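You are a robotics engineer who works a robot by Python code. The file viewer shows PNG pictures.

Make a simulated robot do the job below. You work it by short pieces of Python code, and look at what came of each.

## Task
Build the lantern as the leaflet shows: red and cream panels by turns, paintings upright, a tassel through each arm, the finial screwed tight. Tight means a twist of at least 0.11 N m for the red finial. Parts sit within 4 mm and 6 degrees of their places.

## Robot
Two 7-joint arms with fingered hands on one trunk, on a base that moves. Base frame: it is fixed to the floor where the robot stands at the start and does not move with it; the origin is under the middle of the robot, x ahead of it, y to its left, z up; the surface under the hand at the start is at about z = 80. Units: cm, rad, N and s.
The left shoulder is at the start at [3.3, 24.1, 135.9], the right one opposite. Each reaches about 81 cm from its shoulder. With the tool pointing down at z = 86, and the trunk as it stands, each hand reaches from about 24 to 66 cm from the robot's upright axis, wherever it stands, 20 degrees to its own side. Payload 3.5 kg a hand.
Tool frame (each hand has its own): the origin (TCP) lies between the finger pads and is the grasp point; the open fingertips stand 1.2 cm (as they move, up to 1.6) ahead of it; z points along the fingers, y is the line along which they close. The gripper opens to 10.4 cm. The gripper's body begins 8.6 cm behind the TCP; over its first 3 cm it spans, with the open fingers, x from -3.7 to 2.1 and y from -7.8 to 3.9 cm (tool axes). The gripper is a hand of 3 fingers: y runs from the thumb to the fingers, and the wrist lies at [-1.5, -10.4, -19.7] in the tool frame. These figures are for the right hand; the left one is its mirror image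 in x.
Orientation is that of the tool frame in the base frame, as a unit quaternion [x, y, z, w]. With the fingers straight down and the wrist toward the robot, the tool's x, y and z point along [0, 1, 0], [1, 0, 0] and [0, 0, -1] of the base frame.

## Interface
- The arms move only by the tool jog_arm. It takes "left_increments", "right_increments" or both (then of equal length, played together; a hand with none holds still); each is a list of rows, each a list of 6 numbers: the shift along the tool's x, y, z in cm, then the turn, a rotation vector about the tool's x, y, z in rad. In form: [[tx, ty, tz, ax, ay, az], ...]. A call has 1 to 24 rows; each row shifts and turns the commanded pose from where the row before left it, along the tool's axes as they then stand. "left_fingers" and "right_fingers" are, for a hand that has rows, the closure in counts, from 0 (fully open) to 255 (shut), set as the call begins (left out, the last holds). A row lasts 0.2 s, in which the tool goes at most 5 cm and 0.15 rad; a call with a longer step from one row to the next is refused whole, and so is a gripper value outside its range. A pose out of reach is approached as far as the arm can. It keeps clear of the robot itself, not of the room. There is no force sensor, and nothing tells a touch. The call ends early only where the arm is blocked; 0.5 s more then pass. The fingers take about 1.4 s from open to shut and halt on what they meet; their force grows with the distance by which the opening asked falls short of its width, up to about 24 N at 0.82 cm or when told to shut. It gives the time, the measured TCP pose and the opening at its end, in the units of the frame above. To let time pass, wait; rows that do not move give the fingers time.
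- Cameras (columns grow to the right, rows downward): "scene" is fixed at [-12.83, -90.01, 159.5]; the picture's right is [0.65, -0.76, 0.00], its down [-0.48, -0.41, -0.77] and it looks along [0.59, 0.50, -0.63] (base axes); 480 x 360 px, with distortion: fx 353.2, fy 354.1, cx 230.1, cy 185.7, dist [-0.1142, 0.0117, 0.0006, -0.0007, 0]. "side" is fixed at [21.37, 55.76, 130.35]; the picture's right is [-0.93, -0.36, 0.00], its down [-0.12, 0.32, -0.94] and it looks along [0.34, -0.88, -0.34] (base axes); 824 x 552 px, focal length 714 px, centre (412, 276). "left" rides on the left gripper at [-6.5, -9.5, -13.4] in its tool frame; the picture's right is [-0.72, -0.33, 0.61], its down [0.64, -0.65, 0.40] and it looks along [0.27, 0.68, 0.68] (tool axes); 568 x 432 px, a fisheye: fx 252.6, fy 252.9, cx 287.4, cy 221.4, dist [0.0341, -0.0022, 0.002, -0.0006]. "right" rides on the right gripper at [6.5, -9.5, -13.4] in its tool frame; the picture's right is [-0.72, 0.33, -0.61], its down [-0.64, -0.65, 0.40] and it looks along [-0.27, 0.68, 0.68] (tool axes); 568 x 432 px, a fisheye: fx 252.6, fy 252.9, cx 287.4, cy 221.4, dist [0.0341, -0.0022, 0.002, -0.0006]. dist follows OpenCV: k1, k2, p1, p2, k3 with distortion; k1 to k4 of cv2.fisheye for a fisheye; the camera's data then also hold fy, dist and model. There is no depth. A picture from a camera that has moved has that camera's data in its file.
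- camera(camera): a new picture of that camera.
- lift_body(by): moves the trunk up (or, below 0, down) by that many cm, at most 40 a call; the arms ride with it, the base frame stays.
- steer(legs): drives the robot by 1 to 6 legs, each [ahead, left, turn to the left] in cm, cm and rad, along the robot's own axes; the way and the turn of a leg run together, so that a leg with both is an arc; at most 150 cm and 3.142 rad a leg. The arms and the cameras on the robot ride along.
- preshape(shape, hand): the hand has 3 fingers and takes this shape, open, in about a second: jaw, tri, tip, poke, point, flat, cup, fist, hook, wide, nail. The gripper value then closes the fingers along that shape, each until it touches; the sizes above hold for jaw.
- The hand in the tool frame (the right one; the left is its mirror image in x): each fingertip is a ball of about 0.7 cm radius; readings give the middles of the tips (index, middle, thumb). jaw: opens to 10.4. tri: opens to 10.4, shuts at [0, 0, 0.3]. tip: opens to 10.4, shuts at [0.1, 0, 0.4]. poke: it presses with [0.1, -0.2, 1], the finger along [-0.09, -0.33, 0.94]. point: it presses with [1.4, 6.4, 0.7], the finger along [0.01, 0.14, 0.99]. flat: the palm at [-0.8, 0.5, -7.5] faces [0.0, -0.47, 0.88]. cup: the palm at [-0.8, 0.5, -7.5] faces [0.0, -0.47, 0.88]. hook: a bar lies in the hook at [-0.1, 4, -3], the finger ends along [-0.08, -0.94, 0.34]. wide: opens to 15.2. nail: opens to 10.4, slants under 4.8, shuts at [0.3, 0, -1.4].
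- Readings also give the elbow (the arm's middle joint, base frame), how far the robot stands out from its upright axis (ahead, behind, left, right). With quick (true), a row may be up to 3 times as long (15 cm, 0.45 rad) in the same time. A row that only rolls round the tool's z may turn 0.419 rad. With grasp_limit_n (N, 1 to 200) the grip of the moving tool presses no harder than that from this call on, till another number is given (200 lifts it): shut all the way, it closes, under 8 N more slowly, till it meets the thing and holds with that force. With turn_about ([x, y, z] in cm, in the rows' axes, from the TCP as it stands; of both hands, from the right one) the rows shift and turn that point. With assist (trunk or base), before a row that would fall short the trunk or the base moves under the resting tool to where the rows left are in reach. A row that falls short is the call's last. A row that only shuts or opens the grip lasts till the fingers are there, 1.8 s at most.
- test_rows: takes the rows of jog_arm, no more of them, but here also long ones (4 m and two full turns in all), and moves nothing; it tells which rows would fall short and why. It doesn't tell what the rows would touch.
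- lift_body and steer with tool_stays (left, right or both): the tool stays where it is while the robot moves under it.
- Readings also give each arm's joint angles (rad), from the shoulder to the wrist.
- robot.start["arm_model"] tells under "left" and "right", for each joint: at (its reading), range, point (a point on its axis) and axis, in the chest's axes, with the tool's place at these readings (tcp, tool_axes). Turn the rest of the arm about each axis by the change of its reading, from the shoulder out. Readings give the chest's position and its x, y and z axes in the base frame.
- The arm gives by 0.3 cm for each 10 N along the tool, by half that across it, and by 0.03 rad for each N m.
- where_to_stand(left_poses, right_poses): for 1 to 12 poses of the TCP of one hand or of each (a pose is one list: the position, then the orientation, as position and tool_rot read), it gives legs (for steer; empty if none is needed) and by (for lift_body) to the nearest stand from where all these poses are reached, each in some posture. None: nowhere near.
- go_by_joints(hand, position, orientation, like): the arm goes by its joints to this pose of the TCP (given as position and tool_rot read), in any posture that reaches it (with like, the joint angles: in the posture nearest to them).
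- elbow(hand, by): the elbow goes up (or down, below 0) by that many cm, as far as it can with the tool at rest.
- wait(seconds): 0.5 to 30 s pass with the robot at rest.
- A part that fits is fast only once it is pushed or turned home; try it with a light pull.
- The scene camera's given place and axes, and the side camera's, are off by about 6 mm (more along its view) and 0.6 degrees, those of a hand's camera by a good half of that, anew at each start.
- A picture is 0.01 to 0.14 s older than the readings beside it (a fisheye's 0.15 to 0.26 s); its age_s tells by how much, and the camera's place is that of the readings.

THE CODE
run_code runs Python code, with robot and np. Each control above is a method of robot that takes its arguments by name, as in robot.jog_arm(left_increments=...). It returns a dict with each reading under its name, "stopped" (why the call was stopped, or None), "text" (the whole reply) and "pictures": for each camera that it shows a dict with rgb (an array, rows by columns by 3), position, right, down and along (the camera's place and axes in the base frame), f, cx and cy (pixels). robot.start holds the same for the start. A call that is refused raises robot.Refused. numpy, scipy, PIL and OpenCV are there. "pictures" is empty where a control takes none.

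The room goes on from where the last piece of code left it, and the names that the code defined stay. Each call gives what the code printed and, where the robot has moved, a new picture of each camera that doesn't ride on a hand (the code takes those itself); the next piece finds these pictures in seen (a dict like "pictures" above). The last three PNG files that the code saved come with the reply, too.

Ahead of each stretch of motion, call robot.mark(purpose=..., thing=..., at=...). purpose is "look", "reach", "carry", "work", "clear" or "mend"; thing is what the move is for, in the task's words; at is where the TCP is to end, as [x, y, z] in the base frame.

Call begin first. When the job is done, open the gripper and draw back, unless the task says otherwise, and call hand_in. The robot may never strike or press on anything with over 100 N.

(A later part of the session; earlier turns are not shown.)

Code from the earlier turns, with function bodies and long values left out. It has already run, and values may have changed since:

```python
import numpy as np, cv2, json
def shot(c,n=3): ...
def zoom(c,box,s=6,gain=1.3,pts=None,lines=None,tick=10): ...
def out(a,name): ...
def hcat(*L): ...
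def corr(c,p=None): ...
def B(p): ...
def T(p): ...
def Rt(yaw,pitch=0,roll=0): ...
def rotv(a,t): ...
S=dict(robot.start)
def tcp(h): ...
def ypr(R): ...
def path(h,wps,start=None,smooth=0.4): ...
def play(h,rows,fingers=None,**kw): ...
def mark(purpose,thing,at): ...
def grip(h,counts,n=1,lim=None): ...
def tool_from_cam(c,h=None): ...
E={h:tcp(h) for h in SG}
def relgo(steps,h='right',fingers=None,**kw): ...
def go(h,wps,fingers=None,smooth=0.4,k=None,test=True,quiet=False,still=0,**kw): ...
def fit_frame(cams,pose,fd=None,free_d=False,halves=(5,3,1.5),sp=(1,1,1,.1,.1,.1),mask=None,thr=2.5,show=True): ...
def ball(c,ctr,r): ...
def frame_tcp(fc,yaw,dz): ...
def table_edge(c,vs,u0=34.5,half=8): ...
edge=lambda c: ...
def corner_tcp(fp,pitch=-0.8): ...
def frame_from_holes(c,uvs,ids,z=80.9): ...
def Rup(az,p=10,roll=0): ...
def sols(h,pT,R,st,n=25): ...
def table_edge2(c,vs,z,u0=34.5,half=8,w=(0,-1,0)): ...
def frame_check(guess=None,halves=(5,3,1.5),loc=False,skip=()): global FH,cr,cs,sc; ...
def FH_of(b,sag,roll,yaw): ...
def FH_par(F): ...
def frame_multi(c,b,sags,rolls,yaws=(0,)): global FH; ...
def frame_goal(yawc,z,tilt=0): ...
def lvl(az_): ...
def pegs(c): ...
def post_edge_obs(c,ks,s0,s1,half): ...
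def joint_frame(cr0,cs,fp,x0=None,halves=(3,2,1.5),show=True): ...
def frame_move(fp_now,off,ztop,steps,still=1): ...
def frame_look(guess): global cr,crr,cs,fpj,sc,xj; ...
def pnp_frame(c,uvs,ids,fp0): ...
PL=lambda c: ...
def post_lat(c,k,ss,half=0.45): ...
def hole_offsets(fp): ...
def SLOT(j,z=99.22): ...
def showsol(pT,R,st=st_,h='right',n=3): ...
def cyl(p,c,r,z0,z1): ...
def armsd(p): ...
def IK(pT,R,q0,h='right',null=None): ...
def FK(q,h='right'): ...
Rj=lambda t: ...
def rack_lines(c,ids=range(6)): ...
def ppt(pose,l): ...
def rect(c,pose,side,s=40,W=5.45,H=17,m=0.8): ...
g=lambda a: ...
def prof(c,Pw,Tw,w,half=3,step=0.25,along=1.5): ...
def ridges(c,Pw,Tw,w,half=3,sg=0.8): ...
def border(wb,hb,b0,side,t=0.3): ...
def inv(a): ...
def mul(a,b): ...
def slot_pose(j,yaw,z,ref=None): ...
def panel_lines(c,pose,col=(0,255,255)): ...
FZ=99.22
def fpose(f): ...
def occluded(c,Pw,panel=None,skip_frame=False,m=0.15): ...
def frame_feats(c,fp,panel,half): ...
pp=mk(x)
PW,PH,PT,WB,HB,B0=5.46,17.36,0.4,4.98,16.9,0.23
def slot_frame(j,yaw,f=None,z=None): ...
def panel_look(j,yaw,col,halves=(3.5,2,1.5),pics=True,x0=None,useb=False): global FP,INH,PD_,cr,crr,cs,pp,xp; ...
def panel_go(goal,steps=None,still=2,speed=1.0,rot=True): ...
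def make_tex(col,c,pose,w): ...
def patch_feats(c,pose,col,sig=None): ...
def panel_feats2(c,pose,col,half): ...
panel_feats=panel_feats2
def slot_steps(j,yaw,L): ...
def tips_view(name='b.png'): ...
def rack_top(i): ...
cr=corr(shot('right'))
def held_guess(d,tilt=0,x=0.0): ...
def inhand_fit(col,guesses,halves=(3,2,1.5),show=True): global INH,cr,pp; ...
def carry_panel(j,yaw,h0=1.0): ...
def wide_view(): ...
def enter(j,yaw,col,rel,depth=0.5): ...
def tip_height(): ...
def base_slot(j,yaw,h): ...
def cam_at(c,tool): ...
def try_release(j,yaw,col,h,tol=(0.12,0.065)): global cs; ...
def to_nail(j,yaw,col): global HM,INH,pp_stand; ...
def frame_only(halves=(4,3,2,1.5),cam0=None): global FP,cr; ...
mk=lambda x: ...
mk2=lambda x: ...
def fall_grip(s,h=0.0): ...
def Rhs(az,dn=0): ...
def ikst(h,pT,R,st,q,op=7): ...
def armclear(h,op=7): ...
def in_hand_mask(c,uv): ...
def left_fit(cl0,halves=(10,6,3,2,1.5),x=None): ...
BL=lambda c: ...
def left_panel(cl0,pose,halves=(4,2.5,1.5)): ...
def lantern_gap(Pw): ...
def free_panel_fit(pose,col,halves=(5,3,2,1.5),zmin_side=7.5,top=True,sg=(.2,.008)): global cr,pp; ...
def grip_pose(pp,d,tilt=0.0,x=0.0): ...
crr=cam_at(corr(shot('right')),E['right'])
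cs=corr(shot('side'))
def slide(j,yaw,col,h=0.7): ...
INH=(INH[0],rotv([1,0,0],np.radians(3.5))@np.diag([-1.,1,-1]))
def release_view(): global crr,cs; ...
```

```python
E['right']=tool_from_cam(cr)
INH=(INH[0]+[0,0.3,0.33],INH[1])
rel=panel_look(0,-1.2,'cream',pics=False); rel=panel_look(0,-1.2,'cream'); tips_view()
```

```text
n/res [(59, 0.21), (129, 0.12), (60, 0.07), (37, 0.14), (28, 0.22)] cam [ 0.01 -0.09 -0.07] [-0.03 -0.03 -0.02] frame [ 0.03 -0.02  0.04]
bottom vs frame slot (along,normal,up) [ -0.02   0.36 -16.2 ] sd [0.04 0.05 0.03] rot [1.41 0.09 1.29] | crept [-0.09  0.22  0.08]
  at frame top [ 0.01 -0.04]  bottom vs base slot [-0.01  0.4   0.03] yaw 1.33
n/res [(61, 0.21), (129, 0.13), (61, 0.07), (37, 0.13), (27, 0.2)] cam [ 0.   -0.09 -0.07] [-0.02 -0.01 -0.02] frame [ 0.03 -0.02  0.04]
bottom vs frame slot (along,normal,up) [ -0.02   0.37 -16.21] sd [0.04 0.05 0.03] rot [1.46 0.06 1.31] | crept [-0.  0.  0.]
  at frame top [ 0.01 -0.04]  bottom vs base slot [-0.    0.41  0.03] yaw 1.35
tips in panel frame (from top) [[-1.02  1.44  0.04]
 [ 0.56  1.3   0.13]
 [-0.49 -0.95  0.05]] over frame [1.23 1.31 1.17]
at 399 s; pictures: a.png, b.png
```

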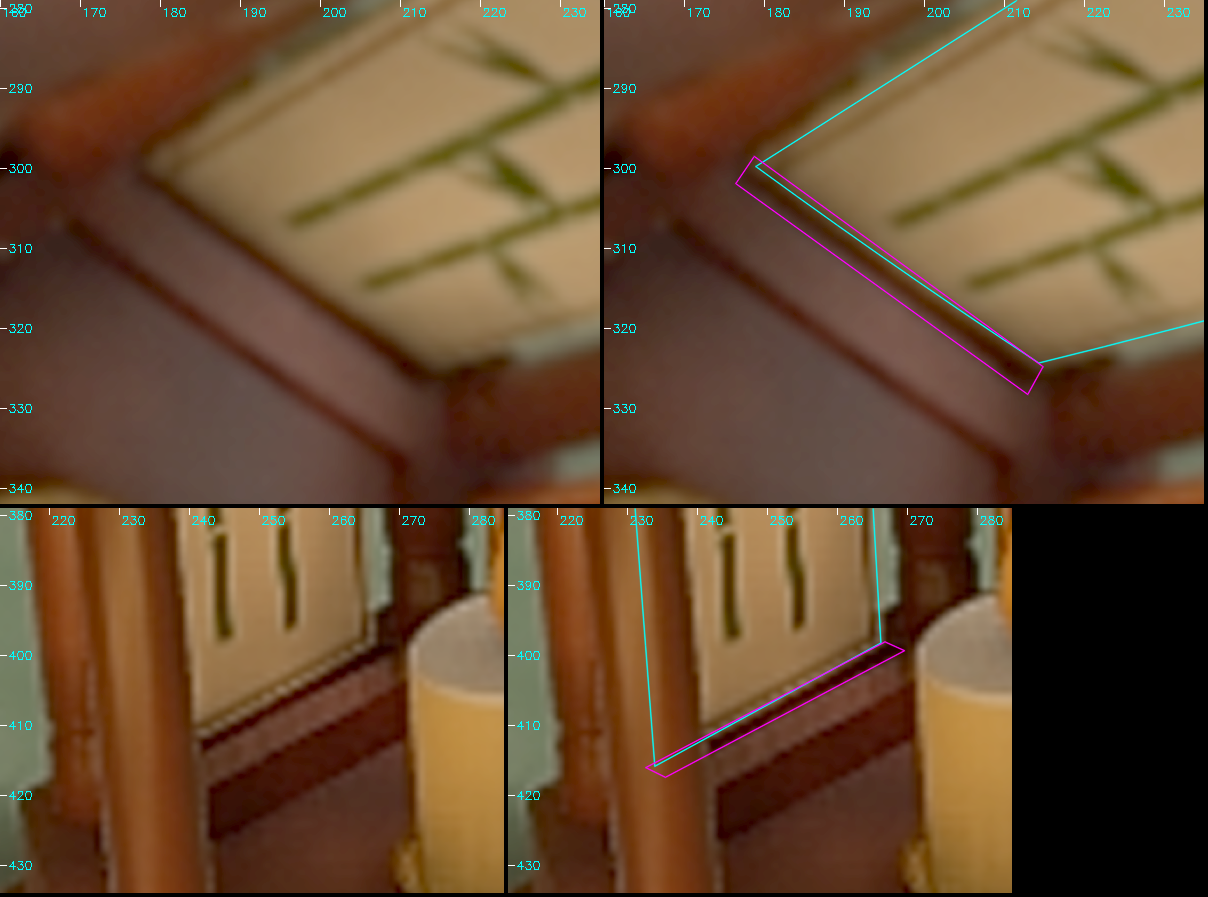

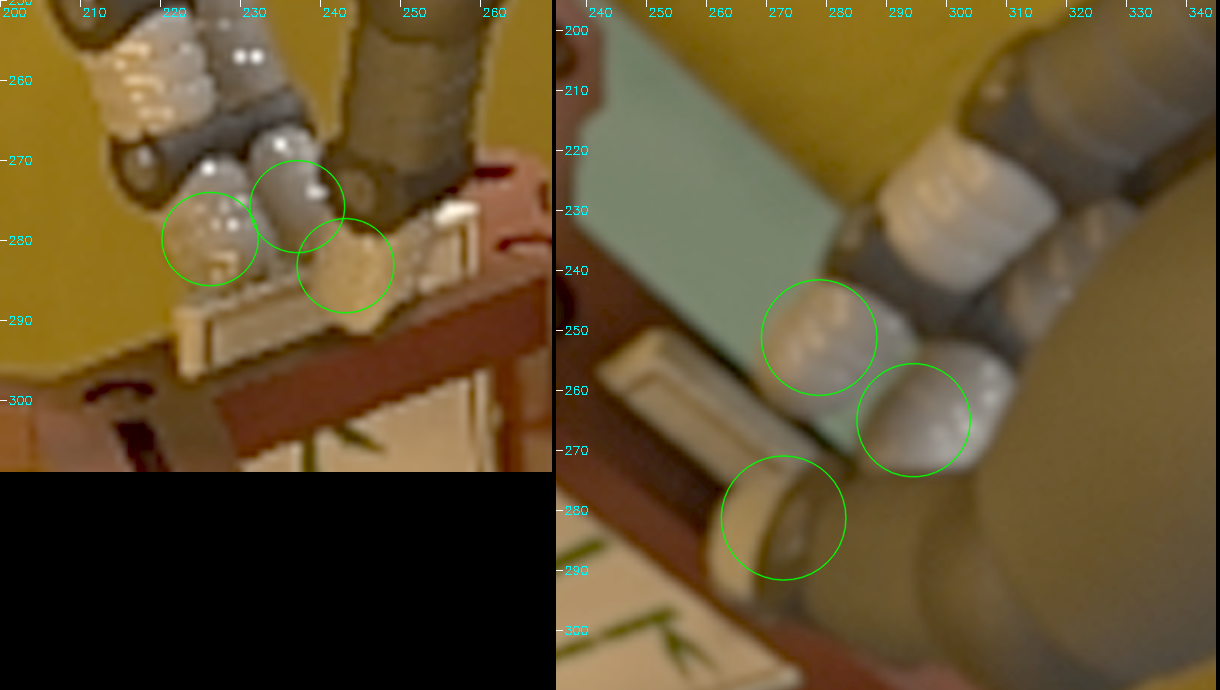

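```python
import inspect
crr=corr(shot('right')); cs=corr(shot('side')); cg=shot('scene')
out(crr['rgb'],'a.png'); out(zoom(cs,(150,130,480,520),2,1.5),'b.png'); out(zoom(crr,(130,170,380,380),4,1.9),'c.png')
print(S['right_fingertips'],T(tcp('right')[0]),ypr(tcp('right')[1]))
print(mul(inv(base_slot(0,-1.2,0)),pp))
print(robot.start['text'])
```

```text
[[0.53, 1.22, 0.45], [-1.05, 1.09, 0.36], [0.0, -1.17, 0.37]] [ 70.13   7.6  100.92] [-0.05  3.37 -0.13]
(array([-0.  ,  0.41,  0.03]), array([[ 1.  , -0.02,  0.  ],
       [ 0.02,  1.  , -0.03],
       [-0.  ,  0.03,  1.  ]]))
clock: 0.0
left_position: [54.57, -1.92, 122.6]
left_tool_rot: [0.707, 0.707, 0.001, 0.0]
left_gripper_width: 10.36
left_shape: jaw
left_fingertips: [[-0.52, 5.86, 0.34], [1.11, 5.88, 0.39], [0.07, -5.89, 0.19]]
left_joint angles: [1.147, -0.18, -0.648, 1.412, 0.15, -1.883, 0.703]
left_elbow: [30.96, 16.93, 124.96]
right_position: [30.62, -33.93, 103.51]
right_tool_rot: [0.706, 0.708, 0.0, 0.001]
right_gripper_width: 10.34
right_shape: jaw
right_fingertips: [[0.52, 5.78, 0.32], [-1.05, 5.9, 0.4], [0.01, -5.97, 0.22]]
right_joint angles: [-0.504, 0.808, 0.293, 2.498, 0.581, -1.286, 0.497]
right_elbow: [-4.88, -46.04, 117.18]
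trunk travel left (down, up): [-45.4, 30.0]
robot x, y, heading: [0.19, 0.02, 0.001]
stands out: [62.1, 24.0, 30.2, 54.1]
chest position: [1.28, -0.03, 136.02]
chest axes: [[0.9993, 0.0, -0.0373], [0.0, 1.0, 0.0], [0.0373, 0.0, 0.9993]]
at 399 s; pictures: a.png, b.png, c.png
```

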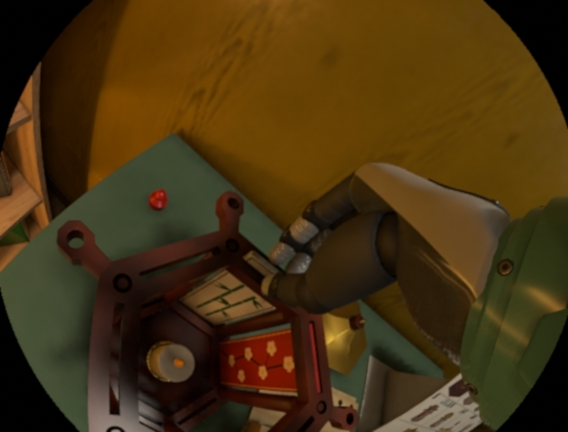

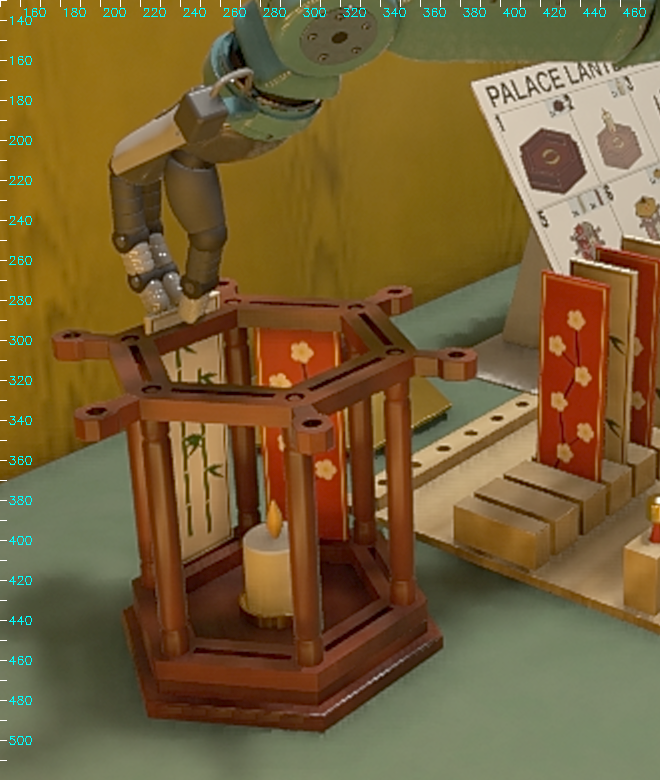

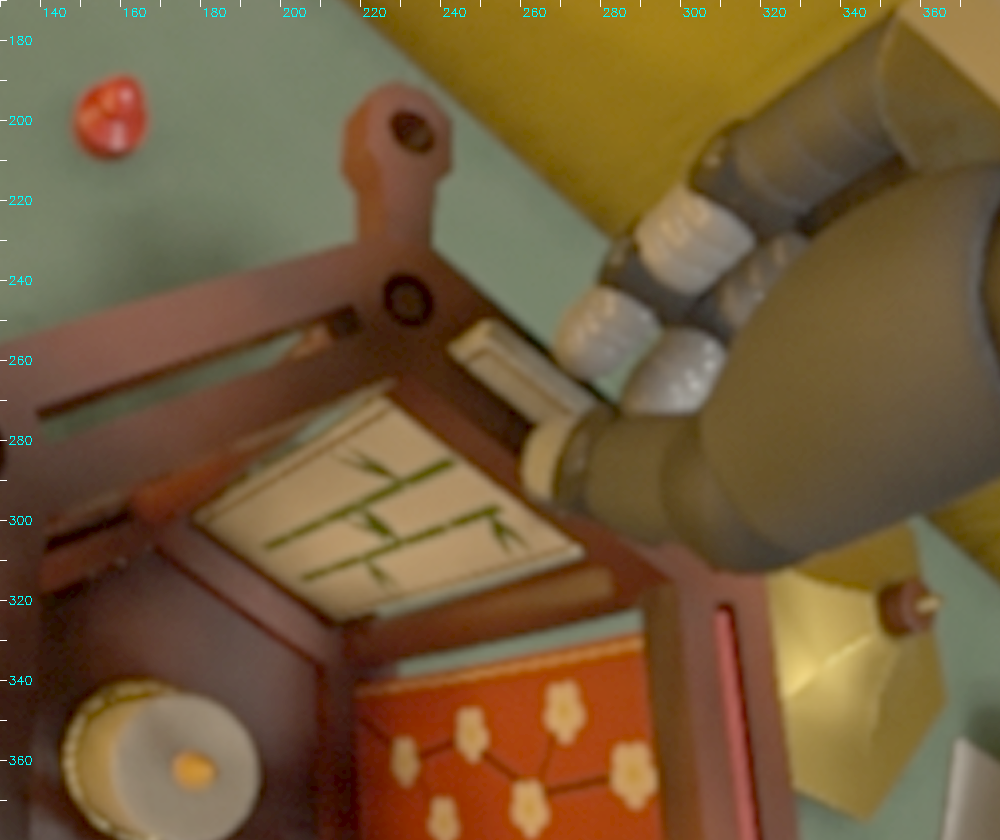

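```python
E['right']=tool_from_cam(cr)
rel=panel_look(0,-1.2,'cream'); tips_view()
print(T(tool_from_cam(cr)[0]),ypr(tool_from_cam(cr)[1]),T(ppt(pp,[0,0,PH])[0]),FZ)
import dis
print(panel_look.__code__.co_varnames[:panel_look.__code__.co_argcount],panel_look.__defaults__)
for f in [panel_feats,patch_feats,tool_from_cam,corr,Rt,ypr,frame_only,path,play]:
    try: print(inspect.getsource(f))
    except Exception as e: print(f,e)
```

```text
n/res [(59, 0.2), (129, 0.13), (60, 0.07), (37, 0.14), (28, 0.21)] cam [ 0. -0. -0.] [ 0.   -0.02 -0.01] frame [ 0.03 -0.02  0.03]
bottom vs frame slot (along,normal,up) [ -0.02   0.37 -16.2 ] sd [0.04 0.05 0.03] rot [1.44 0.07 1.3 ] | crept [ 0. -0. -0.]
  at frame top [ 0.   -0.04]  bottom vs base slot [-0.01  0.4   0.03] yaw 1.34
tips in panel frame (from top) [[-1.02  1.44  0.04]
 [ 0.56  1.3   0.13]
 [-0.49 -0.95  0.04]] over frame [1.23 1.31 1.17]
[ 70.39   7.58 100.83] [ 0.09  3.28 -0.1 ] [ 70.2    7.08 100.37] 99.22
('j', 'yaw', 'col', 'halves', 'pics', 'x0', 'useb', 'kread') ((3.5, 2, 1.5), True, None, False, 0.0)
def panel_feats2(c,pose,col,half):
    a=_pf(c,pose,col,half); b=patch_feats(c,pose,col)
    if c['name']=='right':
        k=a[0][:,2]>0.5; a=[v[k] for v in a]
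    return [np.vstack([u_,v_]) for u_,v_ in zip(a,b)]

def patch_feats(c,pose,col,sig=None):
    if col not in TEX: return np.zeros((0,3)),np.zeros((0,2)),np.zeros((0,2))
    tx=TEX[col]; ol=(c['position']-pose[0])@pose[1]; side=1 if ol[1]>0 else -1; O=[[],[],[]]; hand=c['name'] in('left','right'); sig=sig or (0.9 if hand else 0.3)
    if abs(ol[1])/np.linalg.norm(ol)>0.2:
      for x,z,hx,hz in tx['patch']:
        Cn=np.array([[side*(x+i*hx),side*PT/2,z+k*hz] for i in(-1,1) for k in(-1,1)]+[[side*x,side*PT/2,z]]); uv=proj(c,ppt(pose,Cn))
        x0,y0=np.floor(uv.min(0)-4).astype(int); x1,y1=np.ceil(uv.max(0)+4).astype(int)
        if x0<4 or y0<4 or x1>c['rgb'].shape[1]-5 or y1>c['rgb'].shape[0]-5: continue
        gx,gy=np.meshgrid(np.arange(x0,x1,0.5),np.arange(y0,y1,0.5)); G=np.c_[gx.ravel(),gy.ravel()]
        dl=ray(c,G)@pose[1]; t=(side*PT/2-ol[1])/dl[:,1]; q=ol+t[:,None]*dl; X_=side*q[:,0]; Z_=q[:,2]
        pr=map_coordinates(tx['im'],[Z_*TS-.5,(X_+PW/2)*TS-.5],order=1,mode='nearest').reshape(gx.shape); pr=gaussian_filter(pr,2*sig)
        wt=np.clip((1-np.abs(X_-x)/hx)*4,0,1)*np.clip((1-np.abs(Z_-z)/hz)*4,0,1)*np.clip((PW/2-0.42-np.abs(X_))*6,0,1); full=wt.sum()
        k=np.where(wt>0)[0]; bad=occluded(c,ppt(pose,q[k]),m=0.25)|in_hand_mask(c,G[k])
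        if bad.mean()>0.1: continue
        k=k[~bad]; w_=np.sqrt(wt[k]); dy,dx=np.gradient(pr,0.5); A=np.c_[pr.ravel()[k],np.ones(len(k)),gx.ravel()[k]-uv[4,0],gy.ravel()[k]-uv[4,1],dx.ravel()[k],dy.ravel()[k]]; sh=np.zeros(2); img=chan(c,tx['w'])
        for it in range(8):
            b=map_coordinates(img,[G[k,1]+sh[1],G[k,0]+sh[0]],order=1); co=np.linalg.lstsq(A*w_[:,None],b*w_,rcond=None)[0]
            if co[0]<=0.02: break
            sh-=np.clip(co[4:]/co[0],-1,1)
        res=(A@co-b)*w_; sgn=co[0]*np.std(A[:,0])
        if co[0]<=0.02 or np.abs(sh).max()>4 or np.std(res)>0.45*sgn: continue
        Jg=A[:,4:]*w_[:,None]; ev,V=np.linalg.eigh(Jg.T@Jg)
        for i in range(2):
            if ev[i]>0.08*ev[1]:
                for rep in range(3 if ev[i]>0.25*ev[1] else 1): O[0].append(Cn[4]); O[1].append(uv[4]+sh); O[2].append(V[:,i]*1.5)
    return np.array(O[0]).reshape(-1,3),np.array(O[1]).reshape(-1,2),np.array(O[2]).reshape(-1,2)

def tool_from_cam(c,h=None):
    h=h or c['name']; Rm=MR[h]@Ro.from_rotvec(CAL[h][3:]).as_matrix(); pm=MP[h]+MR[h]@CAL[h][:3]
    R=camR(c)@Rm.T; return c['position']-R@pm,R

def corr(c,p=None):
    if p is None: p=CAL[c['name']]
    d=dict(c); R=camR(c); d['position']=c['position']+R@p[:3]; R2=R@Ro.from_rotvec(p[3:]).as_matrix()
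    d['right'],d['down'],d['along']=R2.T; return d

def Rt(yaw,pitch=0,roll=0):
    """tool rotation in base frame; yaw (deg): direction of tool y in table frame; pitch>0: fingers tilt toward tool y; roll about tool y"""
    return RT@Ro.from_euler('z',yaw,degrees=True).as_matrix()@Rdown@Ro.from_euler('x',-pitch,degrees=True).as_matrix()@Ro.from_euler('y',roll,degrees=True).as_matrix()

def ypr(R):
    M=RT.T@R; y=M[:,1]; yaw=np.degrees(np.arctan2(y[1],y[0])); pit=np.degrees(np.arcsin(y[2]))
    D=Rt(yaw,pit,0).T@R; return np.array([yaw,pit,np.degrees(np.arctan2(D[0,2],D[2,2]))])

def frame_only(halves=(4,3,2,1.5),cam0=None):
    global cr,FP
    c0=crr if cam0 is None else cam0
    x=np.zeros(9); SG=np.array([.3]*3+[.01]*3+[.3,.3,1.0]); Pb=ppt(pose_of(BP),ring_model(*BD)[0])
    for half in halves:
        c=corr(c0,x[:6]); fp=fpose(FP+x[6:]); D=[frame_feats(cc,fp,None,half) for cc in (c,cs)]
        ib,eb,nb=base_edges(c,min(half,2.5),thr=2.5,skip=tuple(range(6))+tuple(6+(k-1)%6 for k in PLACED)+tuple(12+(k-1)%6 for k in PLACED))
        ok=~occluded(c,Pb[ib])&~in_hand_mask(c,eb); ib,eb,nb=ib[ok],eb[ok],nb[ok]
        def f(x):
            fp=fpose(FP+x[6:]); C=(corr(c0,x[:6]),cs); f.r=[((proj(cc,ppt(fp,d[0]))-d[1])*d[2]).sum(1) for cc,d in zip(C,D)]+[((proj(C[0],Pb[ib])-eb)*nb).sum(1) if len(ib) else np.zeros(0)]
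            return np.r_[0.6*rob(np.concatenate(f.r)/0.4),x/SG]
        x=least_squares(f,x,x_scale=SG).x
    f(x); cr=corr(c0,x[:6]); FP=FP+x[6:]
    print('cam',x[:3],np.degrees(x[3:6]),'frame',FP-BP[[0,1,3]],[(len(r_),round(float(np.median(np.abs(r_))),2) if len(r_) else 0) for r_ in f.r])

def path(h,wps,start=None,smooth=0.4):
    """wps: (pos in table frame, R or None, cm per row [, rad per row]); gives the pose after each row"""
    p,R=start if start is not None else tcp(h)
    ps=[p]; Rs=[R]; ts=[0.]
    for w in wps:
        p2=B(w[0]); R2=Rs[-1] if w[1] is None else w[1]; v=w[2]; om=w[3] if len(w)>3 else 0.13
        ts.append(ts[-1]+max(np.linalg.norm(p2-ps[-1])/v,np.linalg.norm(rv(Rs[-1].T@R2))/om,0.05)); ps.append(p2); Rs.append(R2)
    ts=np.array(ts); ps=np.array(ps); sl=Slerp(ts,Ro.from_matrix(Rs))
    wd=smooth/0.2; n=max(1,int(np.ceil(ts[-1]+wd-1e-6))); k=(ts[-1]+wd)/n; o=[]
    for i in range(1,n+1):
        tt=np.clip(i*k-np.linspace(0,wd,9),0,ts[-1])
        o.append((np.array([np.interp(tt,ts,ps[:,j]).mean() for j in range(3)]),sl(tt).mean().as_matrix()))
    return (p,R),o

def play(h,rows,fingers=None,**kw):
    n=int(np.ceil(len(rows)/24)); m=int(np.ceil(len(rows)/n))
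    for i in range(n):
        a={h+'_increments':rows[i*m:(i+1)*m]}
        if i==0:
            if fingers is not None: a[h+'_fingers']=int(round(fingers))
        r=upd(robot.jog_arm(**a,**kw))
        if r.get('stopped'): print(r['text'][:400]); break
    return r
at 399 s; pictures: a.png, b.png
```

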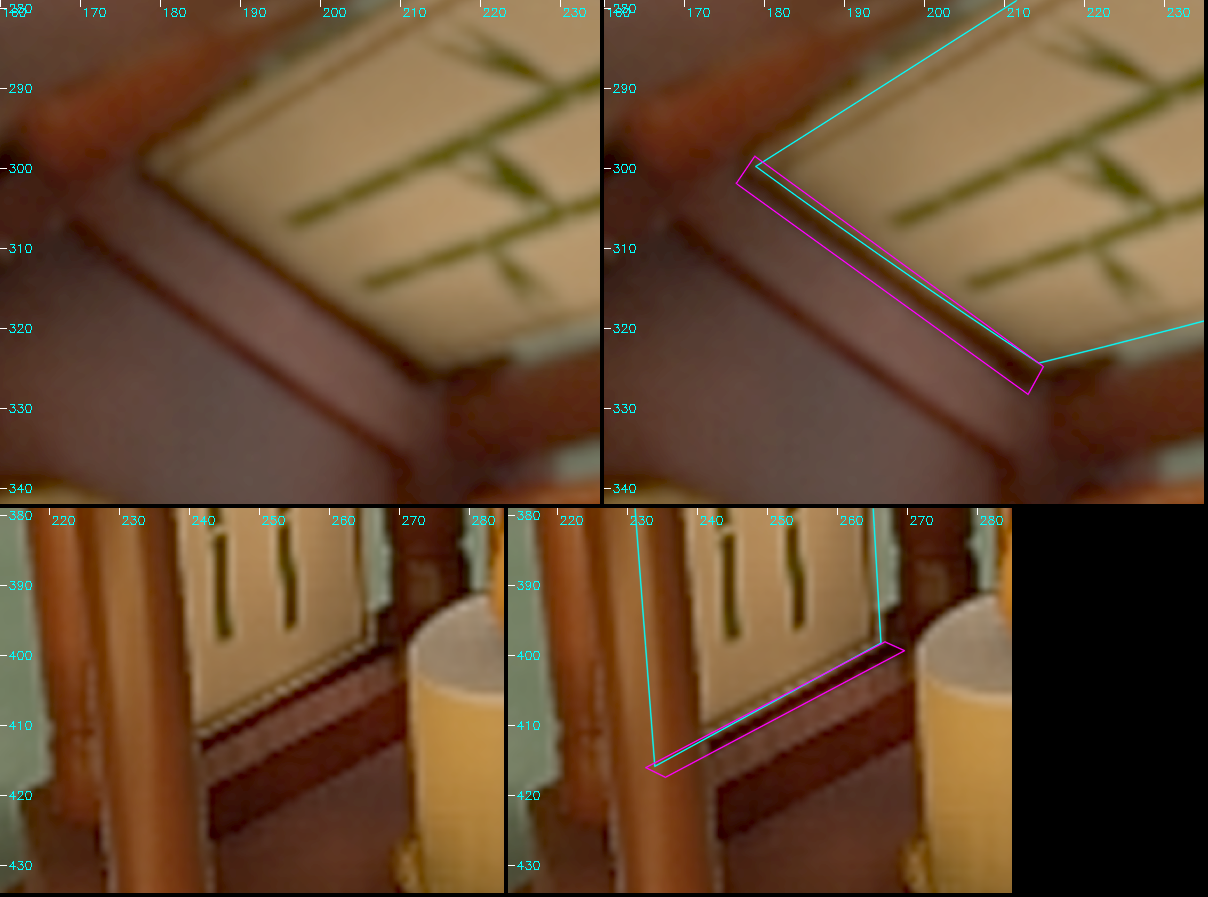

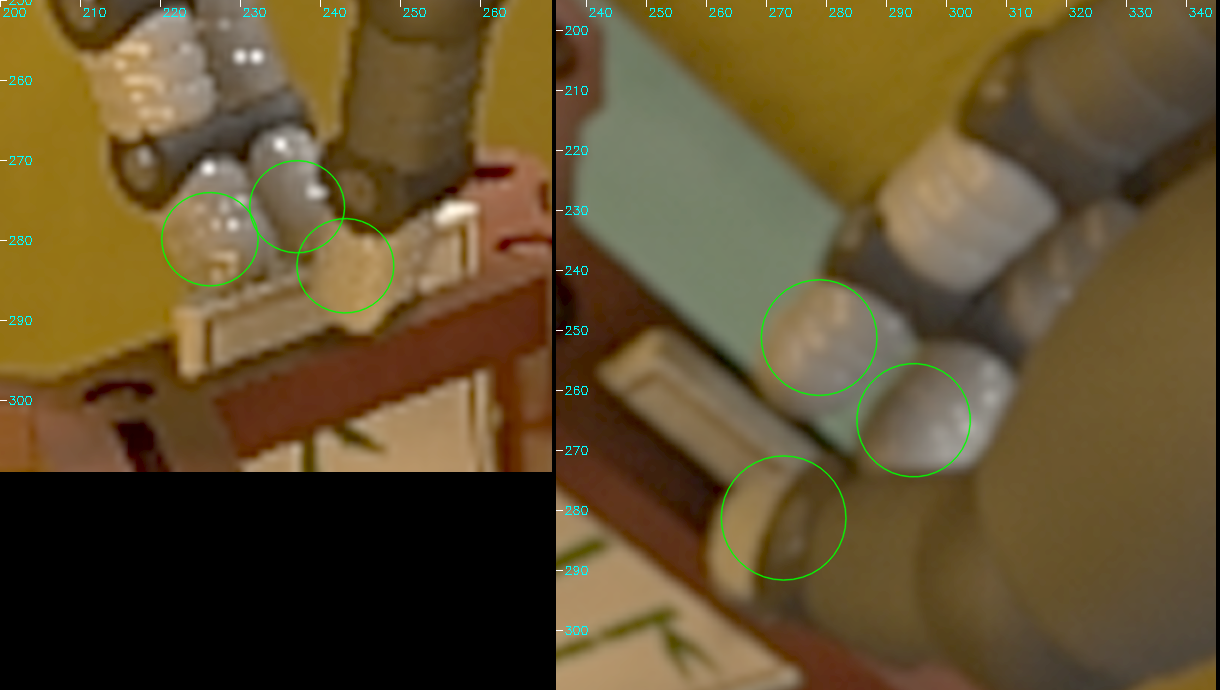

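```python
tv=tool_from_cam(cr); E['right']=tv; p=T(tv[0])
mark('mend','cream panel',p+[-0.2,0,0.06])
go('right',[(p+[-0.2,0,0.06],Rt(-0.3,2.2),1.0)],smooth=0.2,still=1,k=0)
pp0=pp
INH=mul(inv(E['right']),pp0)
rel=panel_look(0,-1.2,'cream'); tips_view(); print(T(tool_from_cam(cr)[0]),ypr(tool_from_cam(cr)[1]))
```

```text
right t=400.2 aim [ 70.19   7.58 100.89] read-aim [-0.25 -0.03  0.07] [-0.18 -0.11 -0.33] w 0.82 q [ 0.95  0.32 -1.03  1.35  0.27 -1.41  1.19] elb [ 45.38 -18.54 119.16]
n/res [(57, 0.27), (126, 0.13), (60, 0.06), (37, 0.11), (27, 0.13)] cam [-0.04  0.01  0.05] [-0.07  0.04  0.07] frame [ 0.03 -0.02  0.03]
bottom vs frame slot (along,normal,up) [ -0.01   0.38 -16.21] sd [0.04 0.05 0.03] rot [1.48 0.03 1.31] | crept [-0.    0.01 -0.06]
  at frame top [-0.   -0.04]  bottom vs base slot [-0.    0.41  0.03] yaw 1.34
tips in panel frame (from top) [[-1.    1.24  0.02]
 [ 0.58  1.1   0.11]
 [-0.48 -1.33  0.14]] over frame [1.2  1.28 1.25]
[ 70.2    7.57 100.82] [-0.41  2.19  0.01]
at 400 s; pictures: scene, side, a.png, b.png
```

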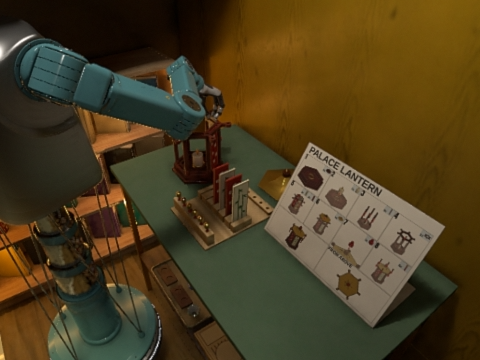

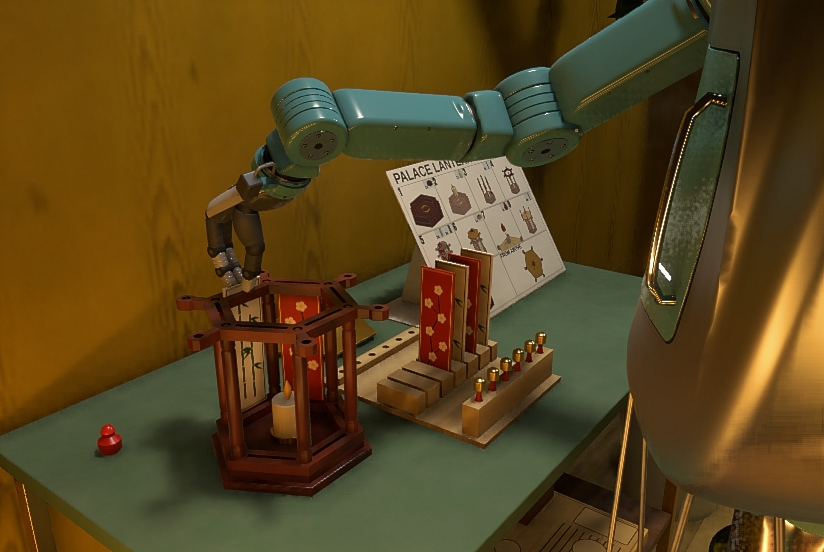

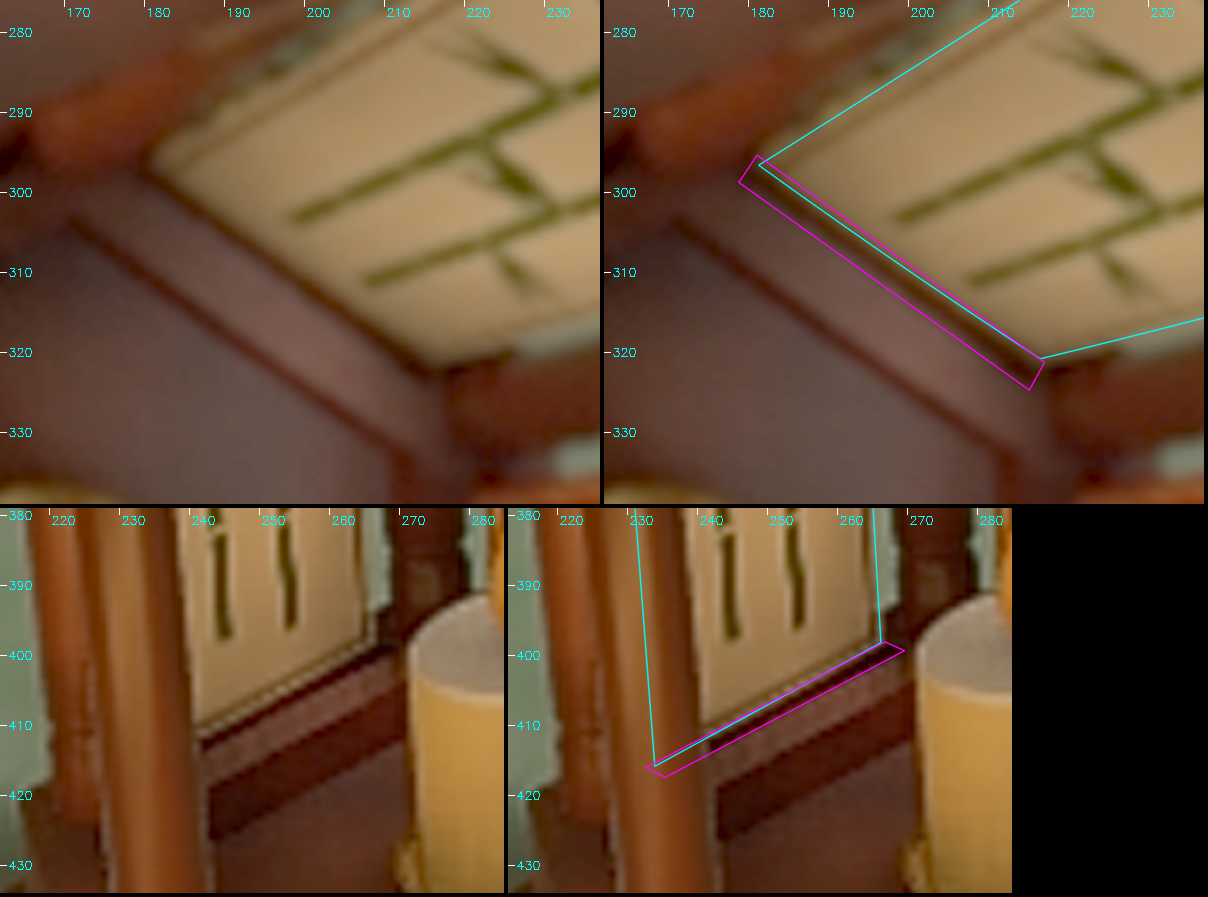

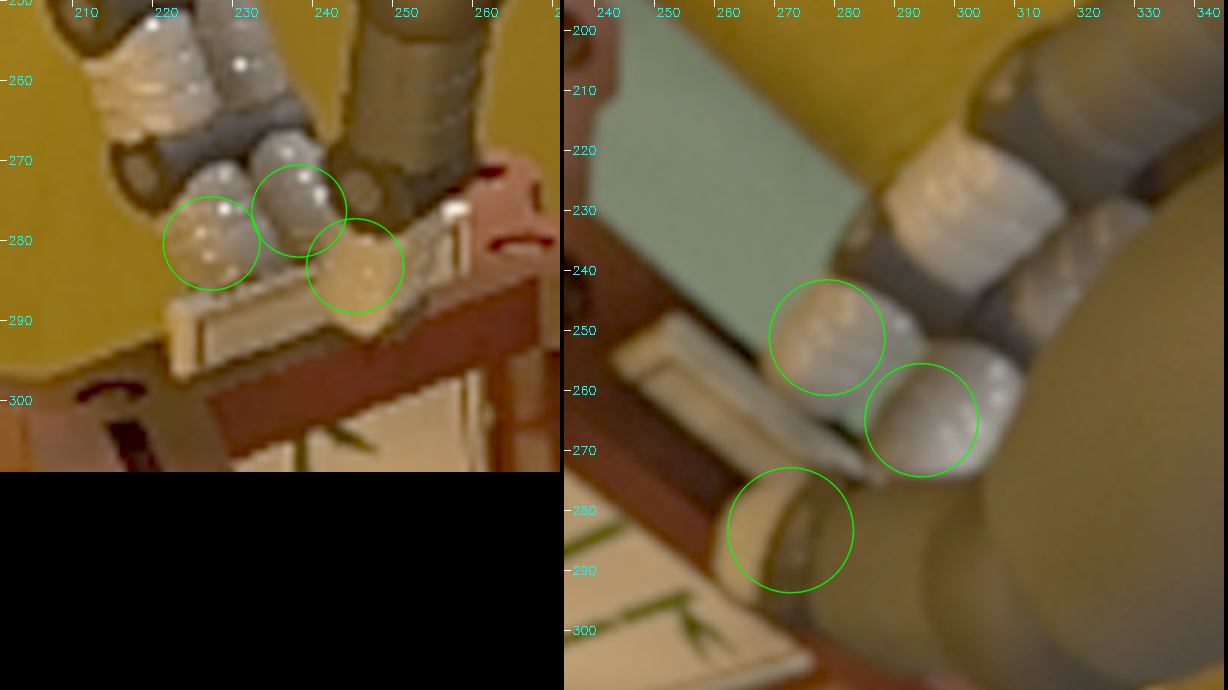

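```python
E['right']=tool_from_cam(cr)
grip('right',248,n=2)
crr=corr(shot('right')); cs=corr(shot('side'))
out(hcat(zoom(crr,(150,200,330,350),4,1.9),zoom(cs,(200,250,390,480),3,1.6)),'c.png')
```

```text
right t=401.5 width 0.47 [[0.49, 0.8, 0.31], [-1.13, 0.82, 0.31], [-0.03, -0.62, 0.29]]
at 402 s; pictures: scene, side, c.png
```

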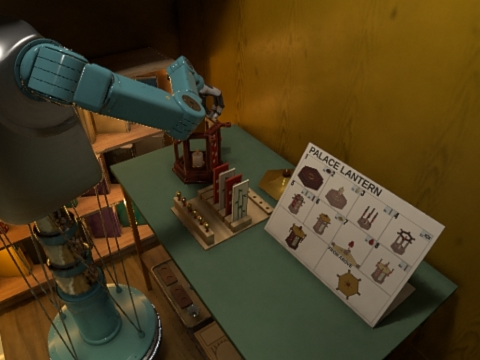

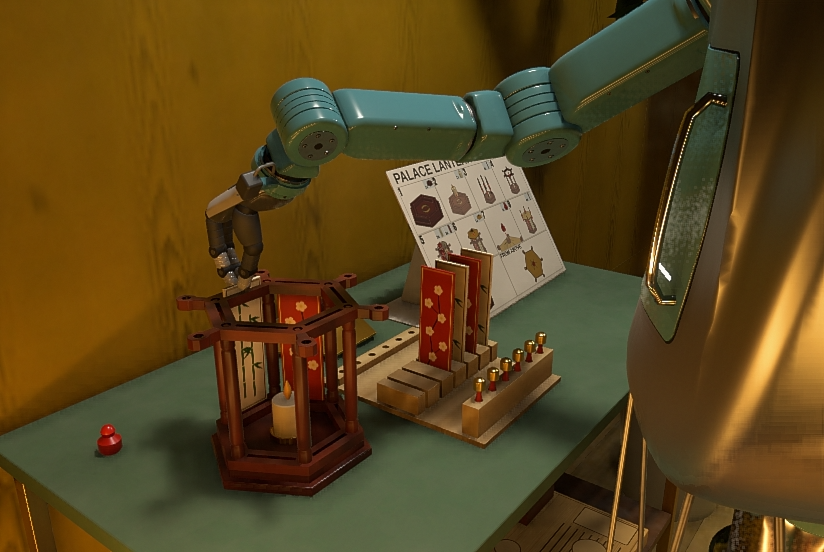

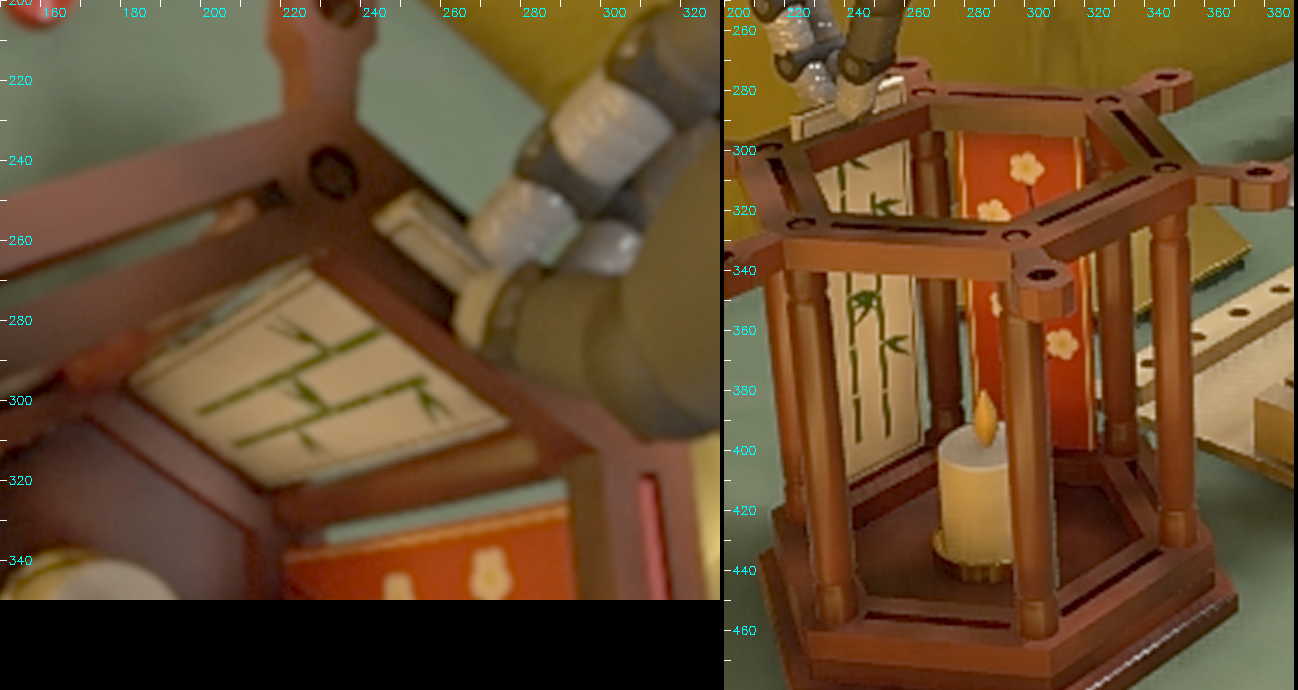

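```python
INH=mul(inv(E['right']),pp)
rel=panel_look(0,-1.2,'cream'); tips_view(); print(T(tool_from_cam(cr)[0]),ypr(tool_from_cam(cr)[1]),T(ppt(pp,[0,0,PH])[0]))
```

```text
n/res [(57, 0.21), (129, 0.11), (60, 0.05), (38, 0.13), (28, 0.25)] cam [-0.01  0.01  0.01] [0.01 0.02 0.04] frame [ 0.01 -0.02 -0.02]
bottom vs frame slot (along,normal,up) [  0.05   0.49 -16.18] sd [0.04 0.05 0.04] rot [ 2.01 -0.18  0.15] | crept [-0.08  0.09 -0.03]
  at frame top [-0.   -0.08]  bottom vs base slot [0.07 0.51 0.05] yaw 0.14
tips in panel frame (from top) [[-0.99  0.86  0.11]
 [ 0.63  0.9   0.11]
 [-0.45 -0.55  0.13]] over frame [1.31 1.31 1.27]
[ 70.2    7.57 100.81] [-0.44  2.23  0.02] [ 70.14   7.09 100.39]
at 402 s; pictures: a.png, b.png
```

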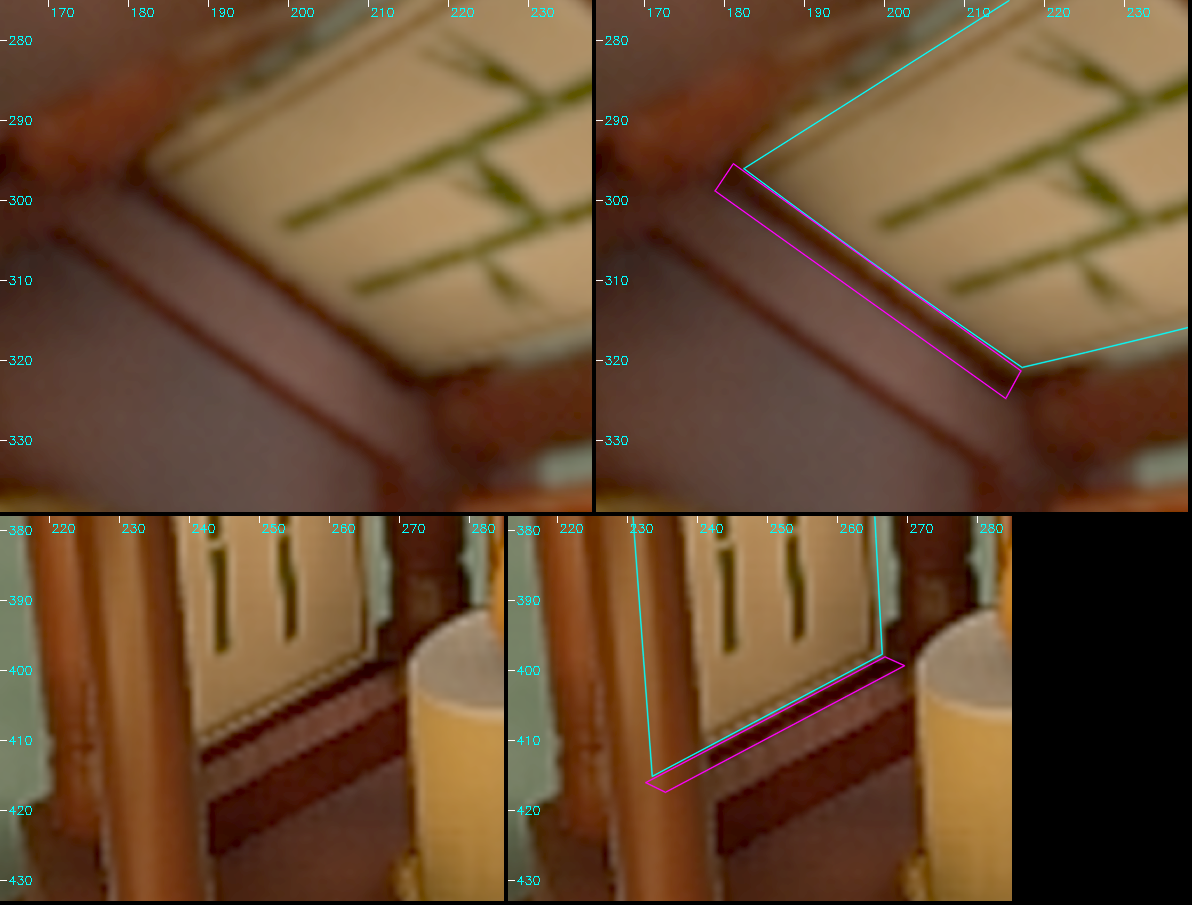

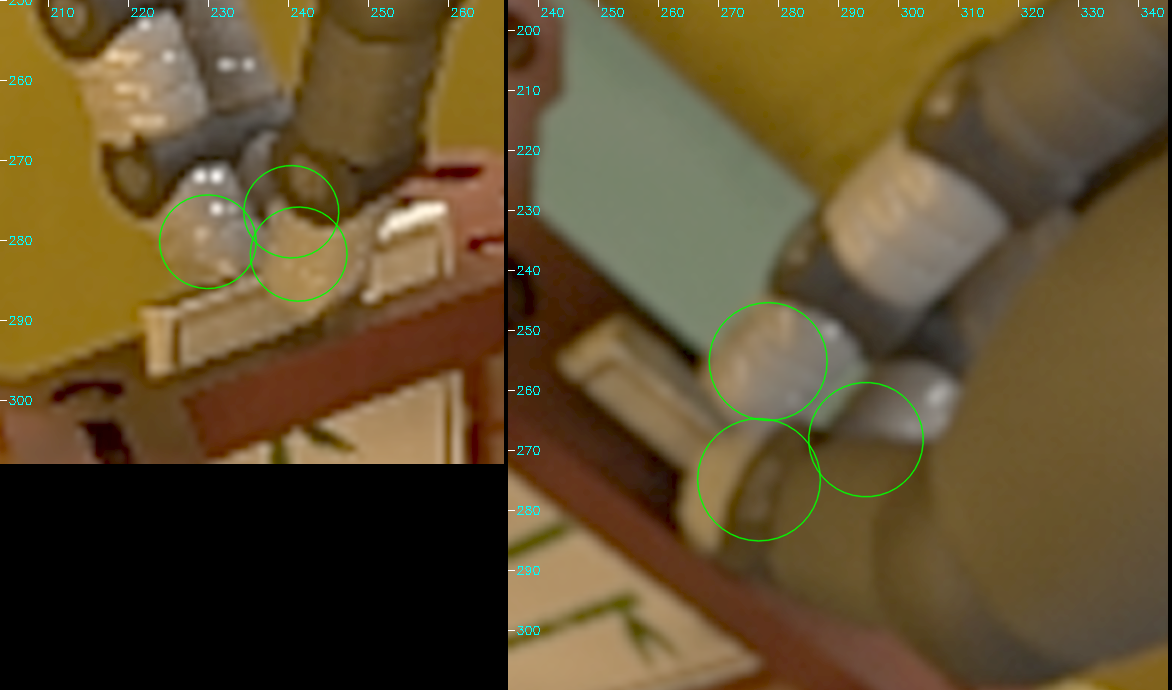

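```python
mark('mend','cream panel',T(tool_from_cam(cr)[0]))
panel_go(base_slot(0,-1.2,0.15),still=2)
rel=panel_look(0,-1.2,'cream'); tips_view(); print(T(tool_from_cam(cr)[0]),ypr(tool_from_cam(cr)[1]),T(ppt(pp,[0,0,PH])[0]))
```

```text
right t=402.8 aim [ 70.32   7.59 100.92] read-aim [-0.31  0.16  0.24] [-0.03 -0.08 -0.05] w 0.17 q [ 0.96  0.31 -1.02  1.32  0.3  -1.41  1.16] elb [ 45.62 -18.44 119.41]
n/res [(57, 0.27), (130, 0.13), (58, 0.05), (31, 0.24), (29, 0.2)] cam [ 0.08 -0.02 -0.07] [ 0.16 -0.2   0.01] frame [ 0.02 -0.01  0.07]
bottom vs frame slot (along,normal,up) [ -0.25   0.69 -16.75] sd [0.05 0.07 0.07] rot [ 1.86  1.17 -1.18] | crept [0.12 0.72 0.75]
  at frame top [0.09 0.14]  bottom vs base slot [-0.24  0.71 -0.52] yaw -1.11
tips in panel frame (from top) [[-1.3   0.71  0.65]
 [ 0.4   0.72  0.76]
 [-0.68 -0.84  0.92]] over frame [1.29 1.37 1.5 ]
[ 70.32   7.63 101.  ] [-0.41  0.2   0.43] [70.38  6.99 99.82]
at 403 s; pictures: scene, side, a.png, b.png
```

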